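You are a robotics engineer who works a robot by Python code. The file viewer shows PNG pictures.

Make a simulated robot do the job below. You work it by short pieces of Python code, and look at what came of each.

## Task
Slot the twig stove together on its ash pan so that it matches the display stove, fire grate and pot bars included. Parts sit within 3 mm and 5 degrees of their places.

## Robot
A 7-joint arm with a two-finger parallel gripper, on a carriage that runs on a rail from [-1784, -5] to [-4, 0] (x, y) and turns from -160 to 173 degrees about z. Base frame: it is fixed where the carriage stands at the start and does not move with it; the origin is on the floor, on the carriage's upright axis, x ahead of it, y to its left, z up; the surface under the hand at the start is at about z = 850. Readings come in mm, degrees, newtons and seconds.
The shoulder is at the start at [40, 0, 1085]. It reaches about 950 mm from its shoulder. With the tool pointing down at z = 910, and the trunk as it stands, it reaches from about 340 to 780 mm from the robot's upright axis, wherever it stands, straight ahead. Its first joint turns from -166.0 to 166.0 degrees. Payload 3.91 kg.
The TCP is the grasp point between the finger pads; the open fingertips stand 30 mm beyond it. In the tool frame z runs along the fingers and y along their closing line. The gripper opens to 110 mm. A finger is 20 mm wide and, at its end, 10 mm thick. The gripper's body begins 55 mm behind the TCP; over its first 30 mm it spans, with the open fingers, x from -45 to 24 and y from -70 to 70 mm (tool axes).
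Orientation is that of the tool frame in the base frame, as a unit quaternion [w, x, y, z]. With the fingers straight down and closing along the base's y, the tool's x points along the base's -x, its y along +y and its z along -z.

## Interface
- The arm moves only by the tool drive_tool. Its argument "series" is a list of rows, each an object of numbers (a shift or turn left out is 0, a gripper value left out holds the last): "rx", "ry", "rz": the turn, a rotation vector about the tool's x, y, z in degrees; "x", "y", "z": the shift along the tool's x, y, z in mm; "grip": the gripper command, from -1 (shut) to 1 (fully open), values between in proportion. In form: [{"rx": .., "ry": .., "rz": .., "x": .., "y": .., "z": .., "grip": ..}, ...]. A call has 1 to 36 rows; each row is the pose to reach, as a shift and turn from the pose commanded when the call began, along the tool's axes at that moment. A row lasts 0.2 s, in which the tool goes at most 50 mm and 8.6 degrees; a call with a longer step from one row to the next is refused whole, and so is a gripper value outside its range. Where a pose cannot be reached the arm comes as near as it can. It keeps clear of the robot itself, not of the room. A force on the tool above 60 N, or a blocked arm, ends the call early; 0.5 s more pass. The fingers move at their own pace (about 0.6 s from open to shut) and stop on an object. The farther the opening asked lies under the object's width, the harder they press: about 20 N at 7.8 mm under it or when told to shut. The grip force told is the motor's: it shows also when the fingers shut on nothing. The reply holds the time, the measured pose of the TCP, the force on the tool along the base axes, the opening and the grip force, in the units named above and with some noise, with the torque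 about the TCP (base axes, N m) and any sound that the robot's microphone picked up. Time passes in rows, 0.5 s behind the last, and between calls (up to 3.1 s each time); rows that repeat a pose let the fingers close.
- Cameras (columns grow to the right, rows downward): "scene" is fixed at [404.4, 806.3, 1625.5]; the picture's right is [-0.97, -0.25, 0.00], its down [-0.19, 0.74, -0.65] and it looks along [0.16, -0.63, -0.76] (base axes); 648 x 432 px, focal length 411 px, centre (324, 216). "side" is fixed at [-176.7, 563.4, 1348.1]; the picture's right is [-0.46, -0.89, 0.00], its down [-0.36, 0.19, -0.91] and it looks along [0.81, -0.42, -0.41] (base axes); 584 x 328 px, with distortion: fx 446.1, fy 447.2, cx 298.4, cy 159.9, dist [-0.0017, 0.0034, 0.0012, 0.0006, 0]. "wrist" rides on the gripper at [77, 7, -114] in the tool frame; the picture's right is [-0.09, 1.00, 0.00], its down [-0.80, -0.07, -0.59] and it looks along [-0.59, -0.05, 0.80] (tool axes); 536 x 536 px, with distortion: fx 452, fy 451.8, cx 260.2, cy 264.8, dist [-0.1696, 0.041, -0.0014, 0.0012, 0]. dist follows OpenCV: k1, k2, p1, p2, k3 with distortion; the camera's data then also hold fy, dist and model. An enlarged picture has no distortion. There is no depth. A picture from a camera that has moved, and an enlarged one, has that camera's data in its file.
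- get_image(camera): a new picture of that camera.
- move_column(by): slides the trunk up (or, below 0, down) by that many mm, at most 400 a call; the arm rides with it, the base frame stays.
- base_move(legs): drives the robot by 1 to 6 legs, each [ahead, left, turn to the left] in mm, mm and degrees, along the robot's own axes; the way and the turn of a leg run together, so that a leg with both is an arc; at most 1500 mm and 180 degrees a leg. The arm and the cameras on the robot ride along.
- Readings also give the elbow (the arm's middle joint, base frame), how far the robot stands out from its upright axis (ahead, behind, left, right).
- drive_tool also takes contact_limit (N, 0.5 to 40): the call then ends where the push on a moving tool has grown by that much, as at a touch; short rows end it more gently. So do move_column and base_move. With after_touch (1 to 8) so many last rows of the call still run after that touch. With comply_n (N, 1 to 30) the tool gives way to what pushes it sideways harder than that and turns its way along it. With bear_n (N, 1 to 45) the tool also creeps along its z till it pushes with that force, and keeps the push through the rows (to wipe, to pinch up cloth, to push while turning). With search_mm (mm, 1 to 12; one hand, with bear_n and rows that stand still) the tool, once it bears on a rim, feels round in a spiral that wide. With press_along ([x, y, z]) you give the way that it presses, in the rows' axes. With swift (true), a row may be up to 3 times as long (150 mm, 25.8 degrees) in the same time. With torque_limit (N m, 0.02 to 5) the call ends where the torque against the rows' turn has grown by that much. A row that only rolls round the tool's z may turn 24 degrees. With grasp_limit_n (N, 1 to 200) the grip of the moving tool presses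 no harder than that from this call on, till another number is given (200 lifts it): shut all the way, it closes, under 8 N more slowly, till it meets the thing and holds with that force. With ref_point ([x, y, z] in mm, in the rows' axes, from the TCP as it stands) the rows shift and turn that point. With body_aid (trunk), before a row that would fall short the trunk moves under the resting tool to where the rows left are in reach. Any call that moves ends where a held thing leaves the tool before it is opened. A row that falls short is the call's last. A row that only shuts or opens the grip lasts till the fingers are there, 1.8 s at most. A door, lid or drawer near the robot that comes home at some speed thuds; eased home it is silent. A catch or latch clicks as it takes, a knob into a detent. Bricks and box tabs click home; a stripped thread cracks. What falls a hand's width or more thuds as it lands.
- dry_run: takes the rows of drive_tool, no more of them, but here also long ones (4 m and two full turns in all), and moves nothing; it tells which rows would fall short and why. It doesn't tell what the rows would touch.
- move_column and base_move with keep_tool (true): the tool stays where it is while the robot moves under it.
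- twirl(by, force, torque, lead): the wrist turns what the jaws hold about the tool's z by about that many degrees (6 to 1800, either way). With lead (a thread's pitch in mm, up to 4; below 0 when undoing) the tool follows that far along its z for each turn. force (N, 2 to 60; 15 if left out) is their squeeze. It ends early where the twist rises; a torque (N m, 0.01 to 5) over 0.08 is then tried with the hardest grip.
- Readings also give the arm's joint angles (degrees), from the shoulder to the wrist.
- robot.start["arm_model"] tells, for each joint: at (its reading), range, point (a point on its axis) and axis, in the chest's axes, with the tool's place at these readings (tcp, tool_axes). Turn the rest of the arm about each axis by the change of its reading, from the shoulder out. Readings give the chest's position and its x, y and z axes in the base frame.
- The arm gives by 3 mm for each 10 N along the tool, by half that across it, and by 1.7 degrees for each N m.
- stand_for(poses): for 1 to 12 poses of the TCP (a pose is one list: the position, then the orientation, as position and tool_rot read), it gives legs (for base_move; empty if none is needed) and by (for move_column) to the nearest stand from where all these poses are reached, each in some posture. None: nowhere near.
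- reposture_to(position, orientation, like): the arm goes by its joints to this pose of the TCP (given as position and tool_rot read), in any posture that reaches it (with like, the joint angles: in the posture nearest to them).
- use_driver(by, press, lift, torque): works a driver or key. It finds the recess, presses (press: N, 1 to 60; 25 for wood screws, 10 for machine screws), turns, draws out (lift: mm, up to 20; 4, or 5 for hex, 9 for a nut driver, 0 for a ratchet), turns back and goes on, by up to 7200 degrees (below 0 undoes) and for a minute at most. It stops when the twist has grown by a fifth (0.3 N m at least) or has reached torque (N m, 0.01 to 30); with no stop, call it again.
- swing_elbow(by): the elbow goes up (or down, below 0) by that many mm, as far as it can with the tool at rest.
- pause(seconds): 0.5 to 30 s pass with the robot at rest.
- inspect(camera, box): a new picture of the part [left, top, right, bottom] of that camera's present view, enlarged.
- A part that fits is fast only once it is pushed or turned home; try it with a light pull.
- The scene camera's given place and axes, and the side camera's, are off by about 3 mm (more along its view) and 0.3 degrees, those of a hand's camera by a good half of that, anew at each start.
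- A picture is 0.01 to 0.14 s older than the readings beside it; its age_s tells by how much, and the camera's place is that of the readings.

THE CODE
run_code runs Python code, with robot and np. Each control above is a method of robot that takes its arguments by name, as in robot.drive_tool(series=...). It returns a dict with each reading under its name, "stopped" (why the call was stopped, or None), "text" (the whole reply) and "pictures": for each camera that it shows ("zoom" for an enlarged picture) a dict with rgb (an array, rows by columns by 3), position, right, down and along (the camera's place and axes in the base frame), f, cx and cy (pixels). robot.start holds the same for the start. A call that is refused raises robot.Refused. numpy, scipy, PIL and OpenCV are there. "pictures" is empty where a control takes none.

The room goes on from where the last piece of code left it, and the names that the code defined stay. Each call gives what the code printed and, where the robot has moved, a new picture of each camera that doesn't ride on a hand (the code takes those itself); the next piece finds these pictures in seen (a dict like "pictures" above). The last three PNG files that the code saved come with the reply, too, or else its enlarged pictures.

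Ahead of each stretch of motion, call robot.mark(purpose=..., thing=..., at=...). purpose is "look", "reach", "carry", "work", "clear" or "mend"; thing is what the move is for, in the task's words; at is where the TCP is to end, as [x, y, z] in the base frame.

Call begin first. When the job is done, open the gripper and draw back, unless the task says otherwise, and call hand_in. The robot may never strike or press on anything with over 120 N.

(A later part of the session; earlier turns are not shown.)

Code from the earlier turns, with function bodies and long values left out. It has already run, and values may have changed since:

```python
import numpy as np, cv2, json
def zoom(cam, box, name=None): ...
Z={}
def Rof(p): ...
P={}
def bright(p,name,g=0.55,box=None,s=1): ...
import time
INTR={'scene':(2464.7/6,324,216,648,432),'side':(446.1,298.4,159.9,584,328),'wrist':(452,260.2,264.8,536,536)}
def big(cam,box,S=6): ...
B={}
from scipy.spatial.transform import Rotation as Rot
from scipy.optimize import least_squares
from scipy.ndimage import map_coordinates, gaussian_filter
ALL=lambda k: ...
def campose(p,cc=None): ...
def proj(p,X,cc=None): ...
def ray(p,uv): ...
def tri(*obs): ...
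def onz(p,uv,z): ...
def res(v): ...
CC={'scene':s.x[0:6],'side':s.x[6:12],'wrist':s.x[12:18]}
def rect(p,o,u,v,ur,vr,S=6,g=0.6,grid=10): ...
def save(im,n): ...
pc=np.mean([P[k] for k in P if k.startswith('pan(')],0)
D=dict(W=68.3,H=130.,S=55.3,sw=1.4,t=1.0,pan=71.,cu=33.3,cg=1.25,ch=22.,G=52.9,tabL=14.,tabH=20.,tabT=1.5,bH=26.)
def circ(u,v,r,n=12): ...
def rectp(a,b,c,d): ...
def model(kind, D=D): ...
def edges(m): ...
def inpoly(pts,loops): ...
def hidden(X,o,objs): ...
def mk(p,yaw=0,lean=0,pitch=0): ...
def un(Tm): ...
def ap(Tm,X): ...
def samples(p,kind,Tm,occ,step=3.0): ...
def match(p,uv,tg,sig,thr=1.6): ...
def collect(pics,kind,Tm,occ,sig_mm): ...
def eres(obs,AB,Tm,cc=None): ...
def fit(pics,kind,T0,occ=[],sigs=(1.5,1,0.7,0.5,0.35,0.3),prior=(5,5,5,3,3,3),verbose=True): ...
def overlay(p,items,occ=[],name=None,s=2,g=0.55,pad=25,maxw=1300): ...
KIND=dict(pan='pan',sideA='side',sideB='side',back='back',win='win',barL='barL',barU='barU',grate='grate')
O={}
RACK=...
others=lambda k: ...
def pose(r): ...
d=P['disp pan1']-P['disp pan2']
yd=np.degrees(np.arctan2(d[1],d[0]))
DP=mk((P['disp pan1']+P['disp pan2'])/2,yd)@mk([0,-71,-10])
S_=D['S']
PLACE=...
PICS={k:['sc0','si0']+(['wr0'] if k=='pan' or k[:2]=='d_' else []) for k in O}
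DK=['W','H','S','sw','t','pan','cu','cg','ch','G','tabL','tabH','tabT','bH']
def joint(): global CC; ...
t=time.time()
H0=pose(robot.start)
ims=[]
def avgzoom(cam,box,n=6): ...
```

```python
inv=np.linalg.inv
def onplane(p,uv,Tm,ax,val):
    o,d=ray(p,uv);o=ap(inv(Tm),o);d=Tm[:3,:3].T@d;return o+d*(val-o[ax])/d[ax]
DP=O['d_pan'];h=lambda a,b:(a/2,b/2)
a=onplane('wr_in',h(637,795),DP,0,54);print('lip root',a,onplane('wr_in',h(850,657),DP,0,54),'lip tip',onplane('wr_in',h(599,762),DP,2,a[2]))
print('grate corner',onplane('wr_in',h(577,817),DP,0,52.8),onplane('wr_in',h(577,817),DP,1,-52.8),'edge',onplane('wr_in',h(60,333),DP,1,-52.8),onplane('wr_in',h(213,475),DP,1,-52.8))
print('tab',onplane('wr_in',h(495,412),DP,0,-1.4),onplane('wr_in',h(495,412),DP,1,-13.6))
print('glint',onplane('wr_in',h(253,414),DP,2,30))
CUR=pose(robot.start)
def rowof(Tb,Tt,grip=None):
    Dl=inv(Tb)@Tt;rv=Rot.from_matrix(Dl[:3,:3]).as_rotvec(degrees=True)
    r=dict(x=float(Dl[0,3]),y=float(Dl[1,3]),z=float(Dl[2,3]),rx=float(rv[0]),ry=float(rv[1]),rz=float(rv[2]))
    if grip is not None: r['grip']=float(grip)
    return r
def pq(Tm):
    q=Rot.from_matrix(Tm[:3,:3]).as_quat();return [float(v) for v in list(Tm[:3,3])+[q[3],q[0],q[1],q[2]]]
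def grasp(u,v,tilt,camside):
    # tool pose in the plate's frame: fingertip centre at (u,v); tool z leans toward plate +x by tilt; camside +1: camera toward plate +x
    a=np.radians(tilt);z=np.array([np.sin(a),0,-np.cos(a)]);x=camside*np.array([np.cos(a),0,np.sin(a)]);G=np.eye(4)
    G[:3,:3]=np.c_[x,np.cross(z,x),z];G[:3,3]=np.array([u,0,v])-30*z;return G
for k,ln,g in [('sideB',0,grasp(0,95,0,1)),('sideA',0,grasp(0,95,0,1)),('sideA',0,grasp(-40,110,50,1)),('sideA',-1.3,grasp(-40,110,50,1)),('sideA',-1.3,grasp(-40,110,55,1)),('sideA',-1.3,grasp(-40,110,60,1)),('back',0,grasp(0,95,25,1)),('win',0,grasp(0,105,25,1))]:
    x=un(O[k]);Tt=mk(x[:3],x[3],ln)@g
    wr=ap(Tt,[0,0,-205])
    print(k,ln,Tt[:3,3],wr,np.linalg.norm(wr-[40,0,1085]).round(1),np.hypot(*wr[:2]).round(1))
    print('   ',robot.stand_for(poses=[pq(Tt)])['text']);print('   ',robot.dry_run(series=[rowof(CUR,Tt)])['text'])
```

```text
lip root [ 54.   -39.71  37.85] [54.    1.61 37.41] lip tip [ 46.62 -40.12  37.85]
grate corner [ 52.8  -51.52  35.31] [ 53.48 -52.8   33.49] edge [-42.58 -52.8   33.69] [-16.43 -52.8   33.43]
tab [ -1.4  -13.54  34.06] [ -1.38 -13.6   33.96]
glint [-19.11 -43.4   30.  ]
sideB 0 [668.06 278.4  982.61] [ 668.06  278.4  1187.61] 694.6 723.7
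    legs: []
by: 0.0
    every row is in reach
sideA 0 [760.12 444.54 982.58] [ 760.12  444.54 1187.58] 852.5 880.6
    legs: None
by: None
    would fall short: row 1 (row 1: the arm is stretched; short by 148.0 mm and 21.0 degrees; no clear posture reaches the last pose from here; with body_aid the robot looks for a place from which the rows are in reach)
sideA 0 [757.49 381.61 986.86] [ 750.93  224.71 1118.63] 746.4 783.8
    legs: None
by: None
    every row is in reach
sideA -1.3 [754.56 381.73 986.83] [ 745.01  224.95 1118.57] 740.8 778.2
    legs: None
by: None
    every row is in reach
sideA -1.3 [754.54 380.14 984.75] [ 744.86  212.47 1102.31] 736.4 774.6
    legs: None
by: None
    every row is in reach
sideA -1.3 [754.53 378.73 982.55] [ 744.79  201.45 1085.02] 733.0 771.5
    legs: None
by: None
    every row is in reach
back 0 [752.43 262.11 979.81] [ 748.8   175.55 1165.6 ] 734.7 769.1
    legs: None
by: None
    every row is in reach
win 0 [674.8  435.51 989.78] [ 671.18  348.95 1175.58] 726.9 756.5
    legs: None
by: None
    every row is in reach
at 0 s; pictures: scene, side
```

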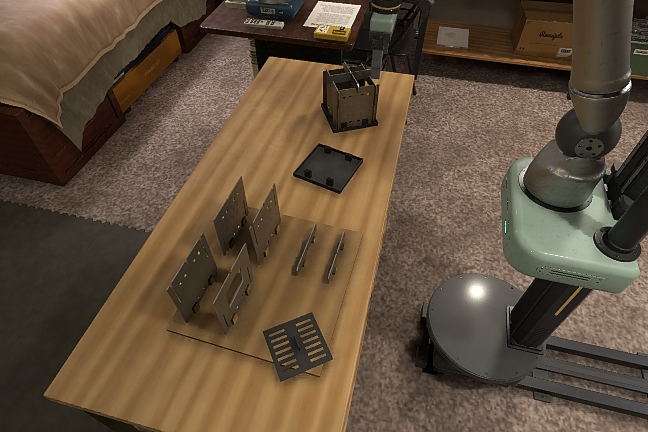

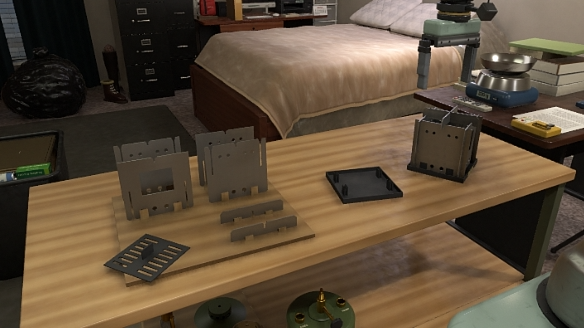

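```python
B['sch0']=big('scene',[330,0,438,90]);B['sih0']=big('side',[400,0,497,98]);B['wrh0']=big('wrist',[-20,140,556,440],S=3)
H0=pose(robot.start)
# flatten the hand's faces
a=rect('sch0',ap(H0,[0,65,0]),H0[:3,0],-H0[:3,2],(-55,45),(-35,110),S=5)
b=rect('sih0',ap(H0,[0,65,0]),H0[:3,0],-H0[:3,2],(-55,45),(-35,110),S=5)
c=rect('sih0',ap(H0,[20,0,0]),-H0[:3,1],-H0[:3,2],(-85,85),(-35,110),S=5)
save(np.hstack([a,b]),'a.png');save(c,'b.png');bright(B['wrh0'],'c.png')
```

```text
at 0 s; pictures: a.png, b.png, c.png
```

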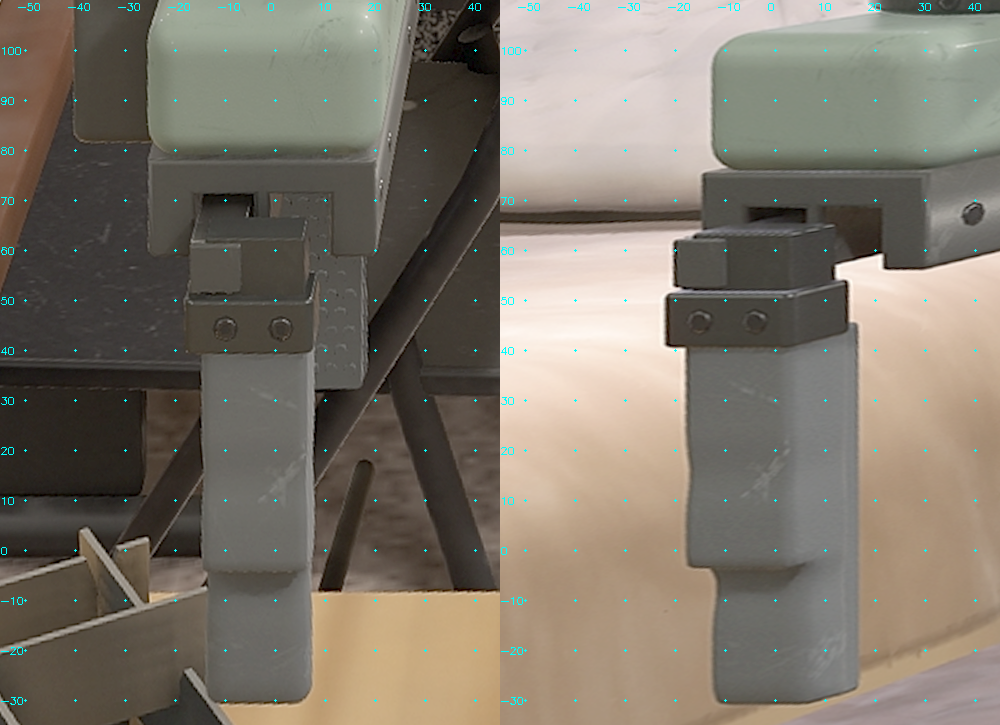

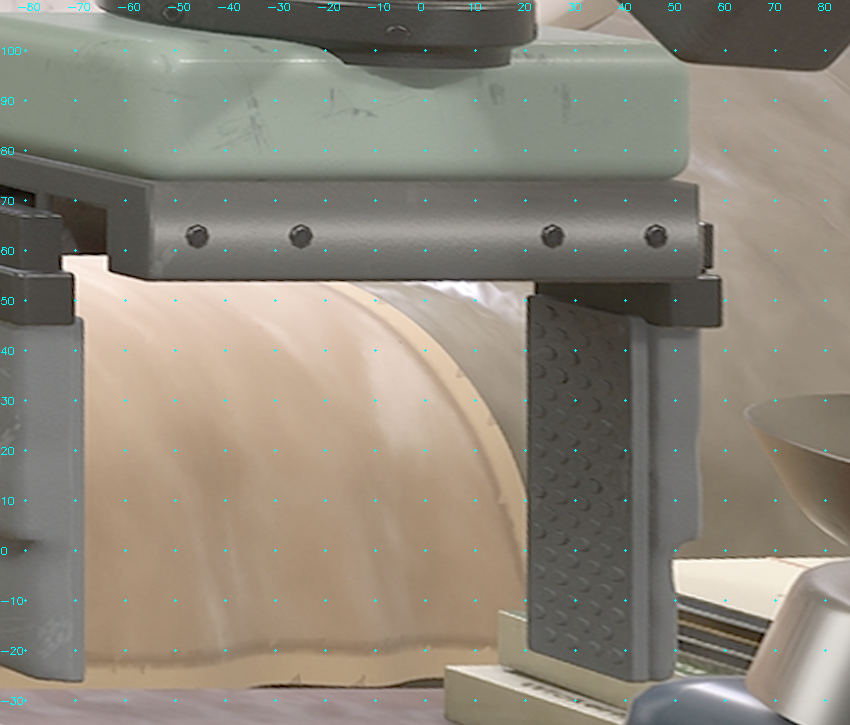

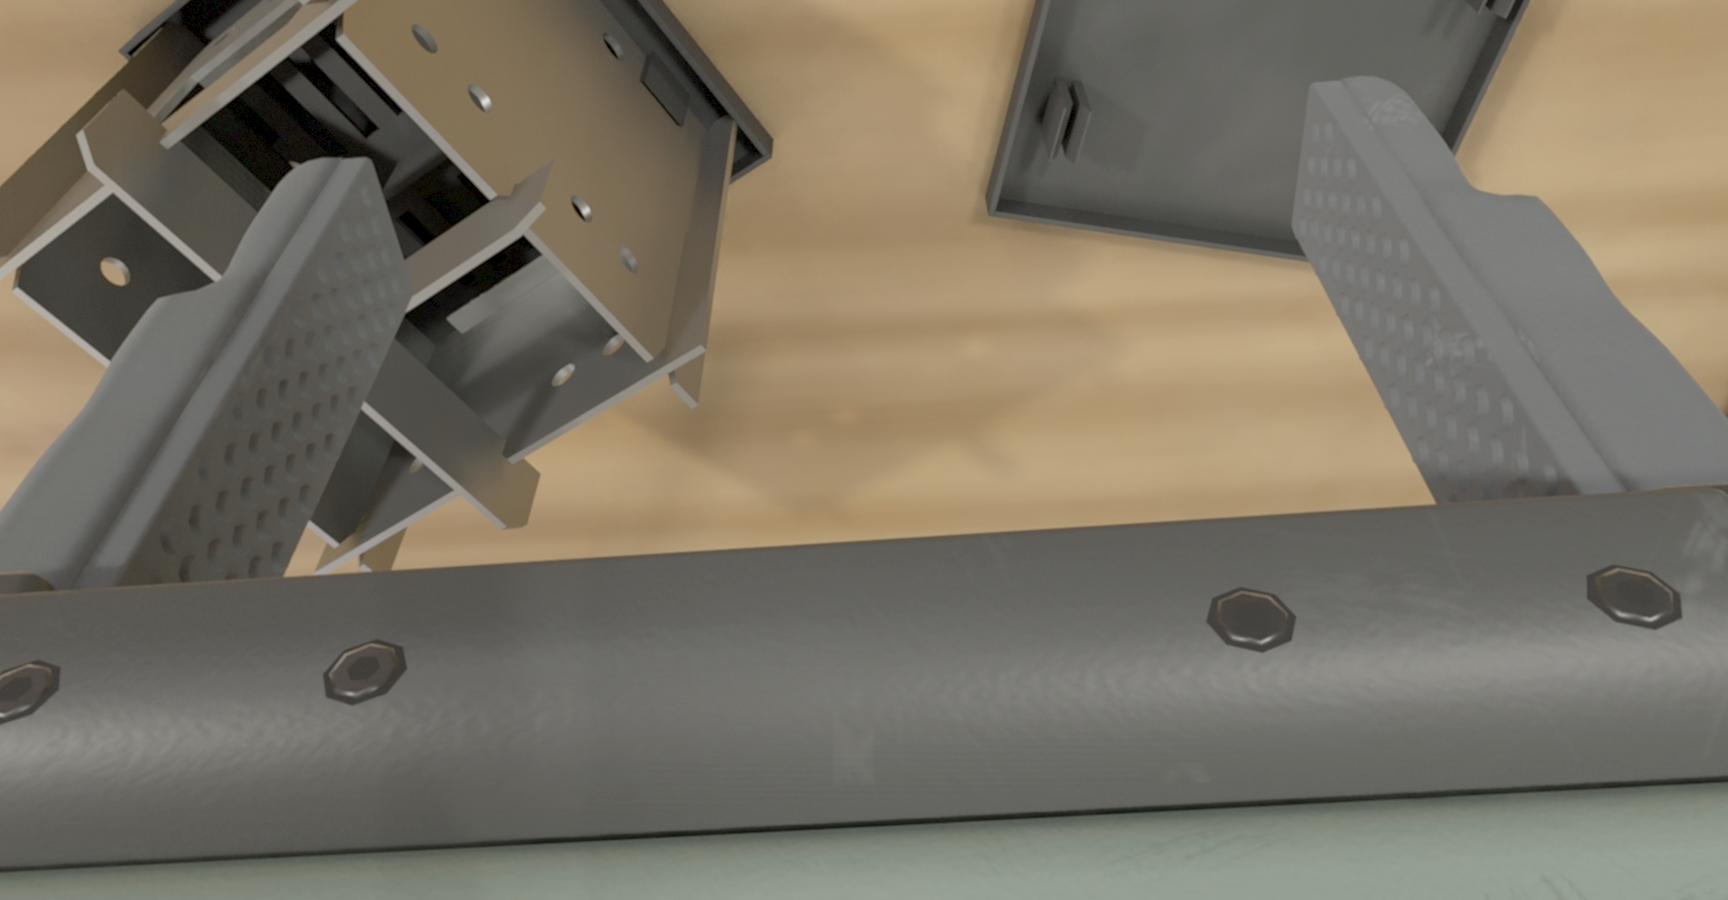

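```python
D.update(rx=22.,ry=53.5,rz0=-55.,rz1=-74.5,cx=14.,cz=-67.,px=10.,pz=30.,pw=0.,tabL=13.6)
_model0=model
def model(kind,D=D):
    if isinstance(kind,tuple) and kind[0]=='handE':
        w=kind[1]/2+D['pw'];rx,ry,z0,z1,cx,cz=[D[k] for k in('rx','ry','rz0','rz1','cx','cz')]
        m=[([[(-rx,z1),(rx,z1),(rx,z0),(cx,z0),(cx,cz),(-cx,cz),(-cx,z0),(-rx,z0)]],(-ry,ry),(0,2,1),1)]
        for s in(-1,1):
            m.append(([rectp(-D['px'],D['px'],-44,D['pz'])],tuple(sorted((s*w,s*(w+0.05)))),(0,2,1),1))
            m.append(([[(s*(w+.1),29.7),(s*(w+9),29.7),(s*(w+9),5),(s*(w+14),0),(s*(w+14),-45),(s*(w+.1),-45)]],(-9.7,9.7),(1,2,0),0))
            m.append(([rectp(-13,13,-66,-44)],tuple(sorted((s*w,s*(w+16)))),(0,2,1),0))
        m.append(([rectp(-22,22,-54,54)],(-102,-76),(0,1,2),0));m.append(([rectp(-38,38,-38,38)],(-260,-100),(0,1,2),0));m.append(([rectp(-46,0,-30,30)],(-110,-60),(0,1,2),0))
        return m
    return _model0(kind,D)
p=B['wr0'];HE0=np.eye(4);HE0[:3,:3]=H0[:3,:3].T@Rof(p).T;HE0[:3,3]=[76.5,6.8,-114]
ST={'s0':dict(H=H0,w=110.)}   # stations: readings
def hpose(sid,cc=None):
    cc=CC if cc is None else cc;H=ST[sid]['H'].copy();e=cc.get(sid)
    if e is not None: H[:3,3]+=e[:3];H[:3,:3]=Rot.from_rotvec(np.radians(e[3:])).as_matrix()@H[:3,:3]
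    return H
def campose(p,cc=None):
    p=ALL(p);cc=CC if cc is None else cc;c=cc[p['cam']]
    if p['cam']=='wrist':
        Tm=hpose(p.get('id','s0'),cc)@HE0;R=Tm[:3,:3].T;o=Tm[:3,3]
    else:
        if '_R' not in p: p['_R']=Rof(p)
        R=p['_R'];o=np.array(p['position'],float)
    return o+R.T@c[:3],Rot.from_rotvec(np.radians(c[3:6])).as_matrix()@R
def fitT(pics,kind,T0,occ=[],sigs=(1.5,1,0.7,0.5,0.35,0.3),prior=(5,5,5,3,3,3),search=0,verbose=True):
    AB=edges(model(kind))
    def Tof(v):
        Tm=T0.copy();Tm[:3,3]+=v[:3];Tm[:3,:3]=Rot.from_rotvec(np.radians(v[3:])).as_matrix()@Tm[:3,:3];return Tm
    v=np.zeros(6)
    if search:
        g=np.arange(-search,search+.01,0.5);dd=np.stack(np.meshgrid(g,g,g),-1).reshape(-1,3);sc=np.zeros(len(dd))
        for p in pics:
            p=ALL(p);ei,f,uv,tg=samples(p,kind,T0,occ+p.get('occ',[]),step=5)
            if len(ei)==0: continue
            match(p,uv[:1],tg[:1],1)
            if '_gx' not in p: p['_gy'],p['_gx']=np.gradient(np.mean(p['_g'],0))
            X=ap(T0,AB[0][ei]+(AB[1]-AB[0])[ei]*f[:,None]);U=proj(p,X[None]+dd[:,None])-.5
            gx=map_coordinates(p['_gx'],[U[...,1],U[...,0]],order=1);gy=map_coordinates(p['_gy'],[U[...,1],U[...,0]],order=1)
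            sc+=np.minimum(np.abs(-gx*tg[:,1]+gy*tg[:,0]),6).sum(1)
        v[:3]=dd[sc.argmax()];sigs=[s for s in sigs if s<=0.7]
    for sg in sigs:
        obs=collect(pics,kind,Tof(v),occ,sg)
        v=least_squares(lambda x:np.r_[eres(obs,AB,Tof(x)),x/np.array(prior)],v,loss='cauchy',f_scale=max(0.5,sg*1.5)).x
    if verbose: print(kind,un(Tof(v)),'moved',v,'n',[(len(o[1]),o[6]) for o in obs],'mad',[round(float(np.median(np.abs(eres([o],AB,Tof(v))))),2) for o in obs if len(o[1])])
    return Tof(v)
Hc=fitT(['sch0','sih0'],('handE',110),H0,search=5,prior=(5,5,5,.1,.1,.1))
Hw=fitT(['wrh0'],('handE',110),H0,search=4,prior=(5,5,5,.03,.03,.03))
save(np.hstack([cv2.resize(overlay(k,[(('handE',110),Hc)],s=2.5),(600,800)) for k in('sch0','sih0')]),'a.png');overlay('wrh0',[(('handE',110),Hw)],name='b.png');
```

```text
('handE', 110) [ 502.94 -127.24 1133.72   -0.81   -0.13  179.87] moved [ 2.64  0.06 -0.98 -0.13 -0.13 -0.81] n [(173, 174), (273, 282)] mad [0.65, 0.24]
('handE', 110) [ 501.98 -127.34 1134.37   -0.19   -0.13  180.  ] moved [ 1.68 -0.04 -0.33 -0.13 -0.   -0.19] n [(217, 250)] mad [0.66]
at 0 s; pictures: a.png, b.png
```

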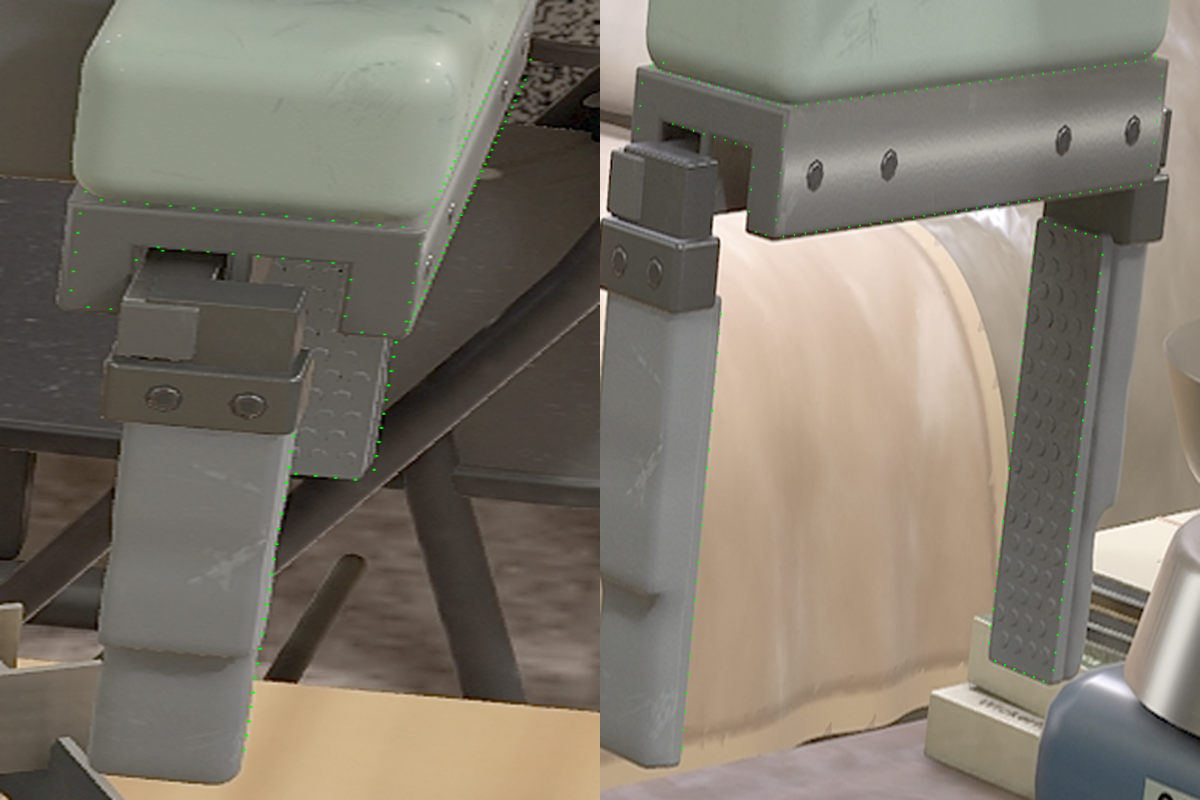

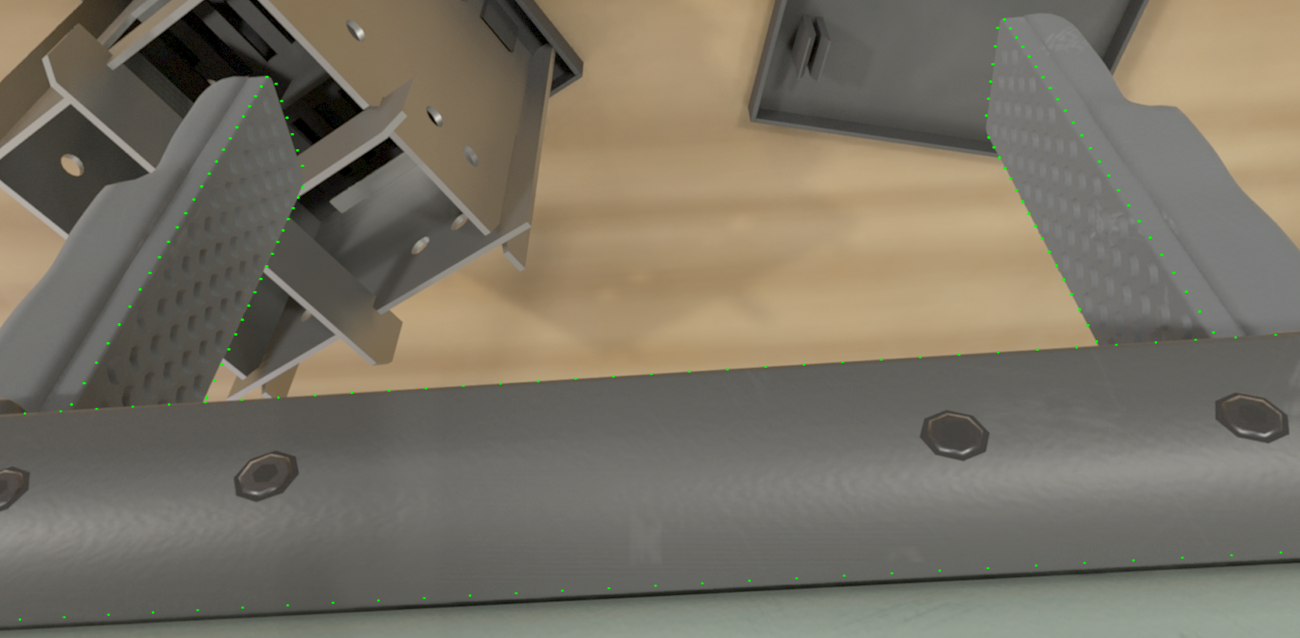

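```python
D.update(rx=22.6,W=68.,H=130.,S=55.)
# items: dict(kind, var | sid (+rel var if held), pics, occ)
V={k:O[k].copy() for k in O if k!='d_s2'}
ITEMS=[dict(kind=KIND[k],var=k,pics=list(PICS[k]),occ=others(k)) for k in V]
ITEMS.append(dict(kind=('handE',110),sid='s0',pics=['sch0','sih0','wrh0'],occ=[],init={'sch0':Hc,'sih0':Hc,'wrh0':Hw}))
LEVEL=['pan','d_pan','grate'];ONRACK=['sideA','sideB','win','back','barL','barU']
def dT(T0,v):
    Tm=T0.copy();Tm[:3,3]+=v[:3];Tm[:3,:3]=Rot.from_rotvec(np.radians(v[3:])).as_matrix()@Tm[:3,:3];return Tm
def itemT(it,Vv=None,cc=None):
    Vv=V if Vv is None else Vv
    if 'sid' in it: return hpose(it['sid'],cc)@(Vv[it['var']] if 'var' in it else np.eye(4))
    return Vv[it['var']]
def joint(DK=[],sig=0.35,n=2,ew=0.6):
    for rep in range(n):
        ks=list(V);ss=list(ST);obs=[]
        for it in ITEMS:
            ini=it.pop('init',{});o=[]
            for p in it['pics']: o+=collect([p],it['kind'],ini.get(p,itemT(it)),it['occ'],sig)
            obs.append(o)
        v0=np.r_[CC['scene'],CC['side'],CC['wrist'],np.concatenate([CC.get(s,np.zeros(6)) for s in ss]),[D[k] for k in DK],np.zeros(6*len(ks))];ns=18+6*len(ss);nd=ns+len(DK)
        def unpack(v):
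            cc={'scene':v[0:6],'side':v[6:12],'wrist':v[12:18]};cc.update(zip(ss,v[18:ns].reshape(-1,6)))
            d=dict(D);d.update(zip(DK,v[ns:nd]));return cc,d,{k:dT(V[k],x) for k,x in zip(ks,v[nd:].reshape(-1,6))}
        cache={}
        def res(v):
            cc,d,Vv=unpack(v);rr=[]
            for i,(it,o) in enumerate(zip(ITEMS,obs)):
                Tm=itemT(it,Vv,cc)
                for j,o1 in enumerate(o):
                    if len(o1[1])==0: continue
                    key=(i,j,Tm.tobytes(),cc[o1[0]['cam']].tobytes(),cc[o1[0].get('id','s0')].tobytes() if o1[0]['cam']=='wrist' else 0,v[ns:nd].tobytes())
                    if key not in cache:
                        r=eres([o1],edges(model(it['kind'],d)),Tm,cc)*(0.4 if it['kind'][0]=='handE' and o1[0]['cam']=='wrist' else 1)
                        cache[key]=np.sign(r)*0.5*np.sqrt(np.log1p((r/0.5)**2))*ew if rep or not FIRST else r*ew*0.6
                    rr.append(cache[key])
            pr=[v[0:6]/[3,3,5,.3,.3,.3],v[6:12]/[3,3,5,.3,.3,.3],v[12:18]/[1.7,1.7,2.5,.17,.17,.17],(v[18:ns].reshape(-1,6)/[.6,.6,.6,.1,.1,.1]).ravel(),(v[ns:nd]-v0[ns:nd])/1.,v[nd:]/10]
            pr+=[Vv[k][:2,2]*57.3/0.02 for k in LEVEL]+[[Vv[k][2,0]*57.3/0.02,(Vv[k][2,3]-Vv['sideB'][2,3])/0.1] for k in ONRACK]+[[(Vv['pan'][2,3]-Vv['d_pan'][2,3])/0.1]]
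            return np.concatenate(rr+pr)
        s=least_squares(res,v0,max_nfev=8,x_scale='jac');cc,d,Vv=unpack(s.x);CC.update(cc);D.update(d);V.update(Vv)
FIRST=True
HK=['rx','ry','rz0','rz1','cx','cz','px','pz','pw']
t=time.time();joint(HK,0.6,2);FIRST=False;joint(HK,0.35,3);print(time.time()-t)
print(CC,{k:round(float(v),2) for k,v in D.items()})
for k in V:
    O[k]=V[k]
    if k[:2]!='d_': print(k,un(O[k]))
Hc=hpose('s0')
save(np.hstack([cv2.resize(overlay(k,[(('handE',110),Hc)],s=2.5),(600,800)) for k in('sch0','sih0')]),'a.png');overlay('wrh0',[(('handE',110),Hc)],name='b.png');
```

```text
8.776994228363037
{'scene': array([ 3.62,  0.14,  2.04, -0.1 ,  0.04, -0.07]), 'side': array([-1.36, -0.5 ,  3.03,  0.25, -0.01,  0.13]), 'wrist': array([ 0.11, -2.43, -4.07,  0.16, -0.04,  0.17]), 's0': array([ 0.07,  0.02,  0.03, -0.04, -0.04, -0.03])} {'W': 68.0, 'H': 130.0, 'S': 55.0, 'sw': 1.47, 't': 1.07, 'pan': 70.97, 'cu': 32.98, 'cg': 1.2, 'ch': 21.8, 'G': 52.79, 'tabL': 13.6, 'tabH': 19.25, 'tabT': 1.33, 'bH': 26.01, 'rx': 22.56, 'ry': 55.18, 'rz0': -54.54, 'rz1': -74.73, 'cx': 14.09, 'cz': -67.31, 'px': 9.91, 'pz': 30.81, 'pw': 0.84}
pan [595.38  -5.34 852.62 -14.3   -0.01  -0.  ]
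sideA [756.63 445.55 858.69  87.59   1.58  -0.  ]
sideB [664.62 279.33 858.7   87.57   1.56  -0.  ]
back [749.49 275.77 858.7   87.59  -1.17  -0.  ]
win [671.87 449.15 858.7   87.59  -1.18  -0.  ]
barL [504.92 286.1  858.71  87.56  -0.02  -0.  ]
barU [574.8  283.16 858.69  87.57   0.01   0.  ]
grate [533.1  501.02 858.64 127.77   0.    -0.  ]
at 0 s; pictures: a.png, b.png
```

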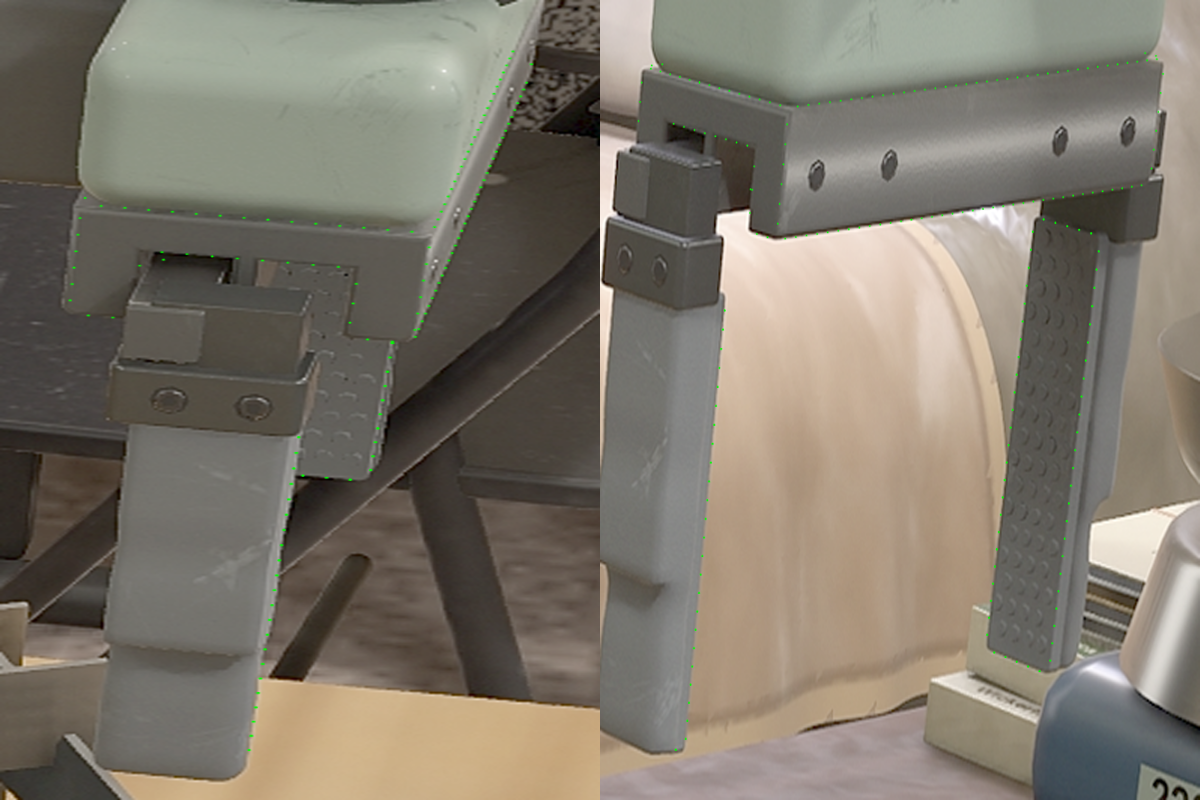

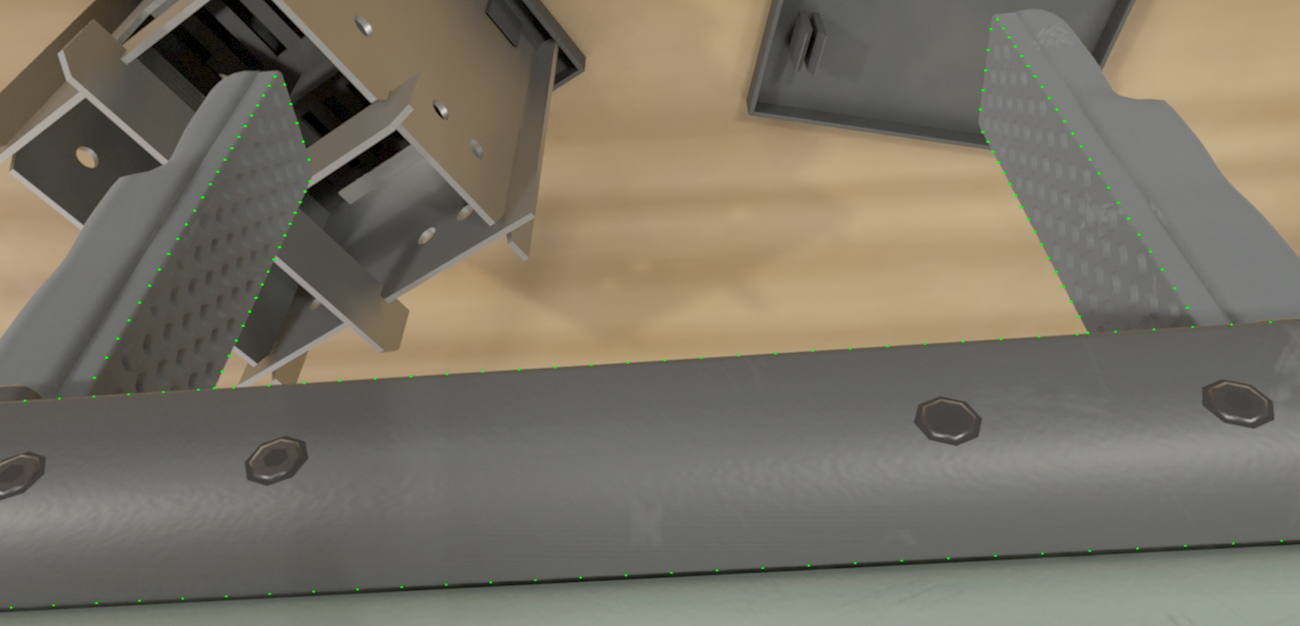

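```python
AM=robot.start['arm_model'];Q0=np.array(AM['at']);QR=np.array(AM['range']);AP=np.array(AM['point']);AX=np.array(AM['axis']);AX/=np.linalg.norm(AX,axis=1)[:,None]
CH=np.array([0,0,1085.5])
def fk(q,jac=False):
    R=np.eye(3);t=CH.copy();ax=[];pt=[]
    for i in range(7):
        ax.append(R@AX[i]);pt.append(R@AP[i]+t)
        Ri=Rot.from_rotvec(AX[i]*np.radians(q[i]-Q0[i])).as_matrix();t=t+R@(AP[i]-Ri@AP[i]);R=R@Ri
    Tm=np.eye(4);Tm[:3,:3]=R@np.array(AM['tool_axes']).T;Tm[:3,3]=R@np.array(AM['tcp'])+t
    if jac: return Tm,np.array([np.r_[np.cross(a,Tm[:3,3]-p)/300,a] for a,p in zip(ax,pt)]).T,pt
    return Tm
def ik(Tt,q):
    q=np.array(q,float)
    for i in range(60):
        Tm,J,_=fk(q,1);e=np.r_[(Tt[:3,3]-Tm[:3,3])/300,Rot.from_matrix(Tt[:3,:3]@Tm[:3,:3].T).as_rotvec()]
        if np.linalg.norm(e)<1e-4: break
        for k in range(2):
            dq=np.degrees(J.T@np.linalg.solve(J@J.T+1e-4*np.eye(6),e));bad=((q<=QR[:,0])&(dq<0))|((q>=QR[:,1])&(dq>0))
            if not bad.any(): break
            J[:,bad]=0
        q=np.clip(q+dq/max(1,np.abs(dq).max()/4),QR[:,0],QR[:,1])
    return q,np.linalg.norm(e[:3])*300,np.degrees(np.linalg.norm(e[3:]))
def interp(A,Bm,f,ref=(0,0,0)):
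    Tm=np.eye(4);Tm[:3,:3]=Rot.from_rotvec(f*Rot.from_matrix(Bm[:3,:3]@A[:3,:3].T).as_rotvec()).as_matrix()@A[:3,:3]
    Tm[:3,3]=(1-f)*ap(A,ref)+f*ap(Bm,ref)-Tm[:3,:3]@np.array(ref,float);return Tm
def dist(A,Bm): return np.linalg.norm(A[:3,3]-Bm[:3,3]),np.degrees(Rot.from_matrix(Bm[:3,:3]@A[:3,:3].T).magnitude())
def path(wps,v=40,w=7.5,ref=(0,0,0),blend=0.6):
    # wps: poses, or (pose, mm per row for the leg that ends there); corners are rounded, ends eased
    ps=[x[0] if isinstance(x,tuple) else x for x in wps];vs=[x[1] if isinstance(x,tuple) else v for x in wps];N=20;dense=[ps[0]]
    for i in range(1,len(ps)):
        d,a=dist(ps[i-1],ps[i]);d=sum(dist(interp(ps[i-1],ps[i],j/6,ref),interp(ps[i-1],ps[i],(j+1)/6,ref))[0] for j in range(6))
        n=max(1,int(np.ceil(max(d/vs[i],a/w)*N)));dense+=[interp(ps[i-1],ps[i],(j+1)/n,ref) for j in range(n)]
    k=int(blend*N);ker=np.ones(2*k+1)/(2*k+1);A=np.array([dense[0]]*(2*k)+dense+[dense[-1]]*(2*k))
    A=np.apply_along_axis(lambda x:np.convolve(x,ker,'valid'),0,A);n=int(np.ceil((len(A)-1)/N));out=[]
    for j in range(1,n+1):
        x=j*(len(A)-1)/n;i0=min(int(x),len(A)-2);Tm=A[i0]*(1-(x-i0))+A[i0+1]*(x-i0);u,s,vt=np.linalg.svd(Tm[:3,:3]);Tm[:3,:3]=u@vt;Tm[3]=[0,0,0,1];out.append(Tm)
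    return out
def up(Tm,z): Tm=Tm.copy();Tm[2,3]+=z;return Tm
def back(Tm,d): return Tm@mk([0,0,-d])
def sim(ps,q,every=3):
    for i,Tm in enumerate(ps):
        q,e,a=ik(Tm,q)
        if i%every==0 or i==len(ps)-1 or e>1: print(i,Tm[:3,3].round(0),q.round(0),round(e,1),round(a,1))
    return q
def dry(ps):
    return robot.dry_run(series=[rowof(CMD,p) for p in ps])['text']
CMD=H0.copy();LAST=robot.start
def gw(mm): return mm/55.-1
def show(r):
    Tm=pose(r);e=Rot.from_matrix(Tm[:3,:3]@CMD[:3,:3].T).as_rotvec(degrees=True)
    print('t',r['time'],'stop',r['stopped'],'pos',r['position'],'err',Tm[:3,3]-CMD[:3,3],e,'F',r['wrist_force'],'M',r['torque'],'w',r['gripper_width'],r['grip_force'],'q',r['joint angles'],'chest',r['chest position'],{k:v for k,v in r.items() if k not in robot.start and k!='pictures'})
def go(ps,grip=None,**kw):
    global CMD,LAST
    gs=grip if isinstance(grip,(list,tuple,np.ndarray)) else [grip]*len(ps)
    for i in range(0,len(ps),36):
        r=robot.drive_tool(series=[rowof(CMD,p,g) for p,g in zip(ps[i:i+36],gs[i:i+36])],**kw);LAST=r
        CMD=ps[i:i+36][-1].copy();show(r)
        if r['stopped'] or 'short' in r['text']:
            print(r['text'])
            if r['stopped']: CMD=pose(r);break
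    return r
def mark(purpose,thing,Tm): robot.mark(purpose=purpose,thing=thing,at=[float(x) for x in Tm[:3,3]])
def upright(k,ln=0): x=un(V[k]);return mk(x[:3],x[3],ln)
PAN=V['pan']
gB=grasp(0,90,0,1);GB=upright('sideB',0.7)@gB;PB=PAN@mk([0,-55,0],180)@gB
q=sim(path([H0,up(GB,75),GB,up(GB,60),up(PB,60),PB,up(PB,70)]),Q0,6)
print('side A')
for tl,u,v in [(45,-42,107),(48,-38,108),(50,-34,109),(52,-30,110),(55,-22,113),(58,-15,116)]:
    g=grasp(u,v,tl,1);GA=upright('sideA',-1.1)@g;wr=ap(GA,[0,0,-205]);print(tl,u,v,wr,np.linalg.norm(wr-[40,0,1085]).round(1),np.linalg.norm(wr+[0,0,25]-[40,0,1085]).round(1),np.hypot(wr[0]-40,wr[1]).round(1),(np.hypot(*wr[:2])-40).round(1),'bump',ap(g,[-45,0,-55]),ap(g,[-45,0,-60]),'rail',ap(g,[-23,0,-55]))
gA=grasp(-34,109,50,1);GA=upright('sideA',-1.1)@gA;PA=PAN@mk([0,55,0])@gA
q=sim(path([up(PB,70),back(GA,60),GA,up(GA,30)]),q)
q=sim(path([up(GA,30),up(back(GA,80),100),up(PA,150),up(PA,40),PA],ref=(0,0,-205)),q,2)
```

```text
0 [ 506. -114. 1132.] [  3.  15. -13.  98.   4.  67. -14.] 0.0 0.0
6 [ 585.   81. 1093.] [-18.  28. -14.  86.   7.  67.  51.] 0.0 0.0
12 [ 663.  272. 1051.] [-31.  53. -19.  50.  16.  80. 108.] 0.0 0.0
18 [ 646.  201. 1037.] [-27.  45. -17.  67.  12.  71.  85.] 0.0 0.0
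24 [ 599.    9. 1034.] [-8. 32. -9. 89.  6. 60. 27.] 0.0 0.0
30 [ 582.  -59. 1043.] [ 1. 29. -7. 92.  4. 59.  5.] 0.0 0.0
side A
45 -42 107 [ 742.64  237.79 1131.81] 743.3 745.3 741.8 739.8 bump [-133.92    0.    135.28] [-137.46    0.    138.82] rail [-118.37    0.    150.84]
48 -38 108 [ 742.61  233.32 1123.89] 741.4 743.1 740.3 738.4 bump [-131.28    0.    131.43] [-134.99    0.    134.78] rail [-116.56    0.    147.78]
50 -34 109 [ 742.65  231.93 1118.7 ] 740.7 742.3 739.9 738.0 bump [-128.04    0.    129.16] [-131.87    0.    132.38] rail [-113.9     0.    146.02]
52 -30 110 [ 742.7   230.77 1113.32] 740.2 741.5 739.6 737.7 bump [-124.69    0.    126.87] [-128.63    0.    129.95] rail [-111.14    0.    144.21]
55 -22 113 [ 742.86  231.44 1106.43] 740.3 741.4 740.0 738.1 bump [-117.44    0.    124.89] [-121.53    0.    127.76] rail [-104.82    0.    142.91]
58 -15 116 [ 743.01  231.65 1099.18] 740.3 741.2 740.2 738.3 bump [-110.93    0.    122.88] [-115.17    0.    125.53] rail [-99.27   0.   141.54]
0 [ 587.  -45. 1042.] [ 0. 30. -7. 90.  5. 61.  8.] 0.0 0.0
3 [ 627.   51. 1038.] [-3. 39. -5. 76. 17. 72. 27.] 0.0 0.0
6 [ 668.  148. 1034.] [-6. 48. -2. 63. 29. 77. 48.] 0.0 0.0
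9 [ 708.  245. 1030.] [-9. 57.  0. 50. 40. 75. 69.] 0.0 0.0
12 [ 747.  342. 1022.] [-14.  67.   3.  36.  49.  68.  90.] 0.0 0.0
15 [ 752.  389. 1017.] [-18.  76.   1.  18.  48.  70.  99.] 0.0 0.0
0 [ 751.  382. 1031.] [-18.  74.   1.  21.  48.  71.  99.] 0.0 0.0
2 [ 749.  348. 1097.] [-15.  67.   1.  23.  48.  75. 100.] 0.0 0.0
4 [ 745.  322. 1138.] [-14.  57.   1.  38.  48.  70. 100.] 0.0 0.0
6 [ 735.  302. 1137.] [-14.  45.  -1.  61.  52.  52. 101.] 0.0 0.0
8 [ 721.  272. 1136.] [-16.  36.  -3.  76.  55.  38. 104.] 0.0 0.0
10 [ 701.  235. 1136.] [-19.  29.  -6.  88.  57.  25. 110.] 0.0 0.0
12 [ 674.  192. 1134.] [-24.  23. -12.  99.  56.  14. 121.] 0.0 0.0
14 [ 638.  145. 1133.] [-42.  18. -32. 109.  48.   7. 140.] 0.0 0.0
16 [ 592.   96. 1132.] [-73.  21. -68. 118.  43.   6. 159.] 0.0 0.0
18 [ 554.   62. 1109.] [-83.  26. -80. 126.  45.   4. 166.] 0.0 0.0
20 [ 554.   62. 1033.] [-59.  23. -49. 130.  41. -12. 170.] 0.0 0.0
22 [554.  62. 981.] [-40.  26. -28. 131.  38. -22. 172.] 0.0 0.0
at 0 s; pictures: none, as the robot has not moved
```

```python
print('max reach',np.linalg.norm(np.subtract(*[fk(np.array([0,80,0,2,0,60,0.]),1)[2][i] for i in(5,1)])))
def boxfor(cam,X,pad=4):
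    p={'scene':B['sc0'],'side':B['si0']}[cam];f0,cx0,cy0,W,H=INTR[cam]
    uv=(proj(p,X)-[p['cx'],p['cy']])/p['f']*f0+[cx0,cy0]
    l,t=np.floor(uv.min(0)-pad);r,b=np.ceil(uv.max(0)+pad);return [int(max(l,0)),int(max(t,0)),int(min(r,W)),int(min(b,H))]
def corners(kind,Tm): return ap(Tm,np.vstack(edges(model(kind))))
def station(sid,items=[],wrist=True,hand=True):
    ST[sid]=dict(H=pose(LAST),w=LAST['gripper_width'],cmd=CMD.copy());H=ST[sid]['H'];w=ST[sid]['w']
    X=np.vstack([corners(k,t) for k,t in items+([(('handE',w),H)] if hand else [])]+([ap(H,[[-50,0,-115],[50,0,-115]])] if hand else []))
    for c,n in(('scene','sc'),('side','si')): B[n+'_'+sid]=big(c,boxfor(c,X,6))
    if wrist: B['wr_'+sid]=big('wrist',[0,-10,536,340],S=2.5);B['wr_'+sid]['id']=sid
    return [(('hand',w),H)]
pre=up(GB,65);ps=path([CMD,up(GB,95),(pre,25)],v=45)
print(dry(ps))
mark('reach','side wall',GB)
r=go(ps,grip=list(np.linspace(1,gw(36),len(ps))));print(r['text'])
hocc=station('s1',[('side',V['sideB'])])
Hc=fitT(['sc_s1','si_s1'],('handE',ST['s1']['w']),ST['s1']['H'],search=3,prior=(5,5,5,.1,.1,.1))
bright(B['wr_s1'],'a.png');bright(B['si_s1'],'b.png');overlay('sc_s1',[(('handE',ST['s1']['w']),Hc),('side',V['sideB'])],name='c.png');
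```

```text
max reach 741.2220322169713
every row is in reach
t 3.4 stop None pos [665.5, 280.0, 1041.6] err [-0.58  0.73 -2.09] [-0.26  0.03 -0.16] F [0.8, 0.4, 0.2] M [-0.01, -0.01, -0.02] w 35.9 0.0 q [-31.3, 54.4, -18.2, 47.8, 15.0, 80.3, 110.2] chest [-0.2, -0.4, 1084.6] {"joints allow a turn about the tool's z of": [70.0, -300.0]}
time: 3.4
position: [665.5, 280.0, 1041.6]
tool_rot: [-0.003, 0.723, 0.691, -0.006]
wrist_force: [0.8, 0.4, 0.2]
torque: [-0.01, -0.01, -0.02]
gripper_width: 35.9
grip_force: 0.0
joint angles: [-31.3, 54.4, -18.2, 47.8, 15.0, 80.3, 110.2]
elbow: [328.0, 161.7, 1277.5]
joints allow a turn about the tool's z of: [70.0, -300.0]
trunk travel left (down, up): [-530.0, 60.0]
robot x, y, heading: [2.5, -0.9, 0.0]
stands out: [725.0, 1994.0, 383.0, 209.0]
chest position: [-0.2, -0.4, 1084.6]
chest axes: [[1.0, 0.0, -0.0001], [0.0, 1.0, -0.0001], [0.0001, 0.0001, 1.0]]
('handE', 35.9) [ 666.54  279.63 1043.54  -92.27   -0.75  179.77] moved [ 1.04 -0.37  1.94  0.03  0.02  0.33] n [(242, 258), (224, 230)] mad [0.23, 0.42]
at 3 s; pictures: scene, side, a.png, b.png, c.png
```

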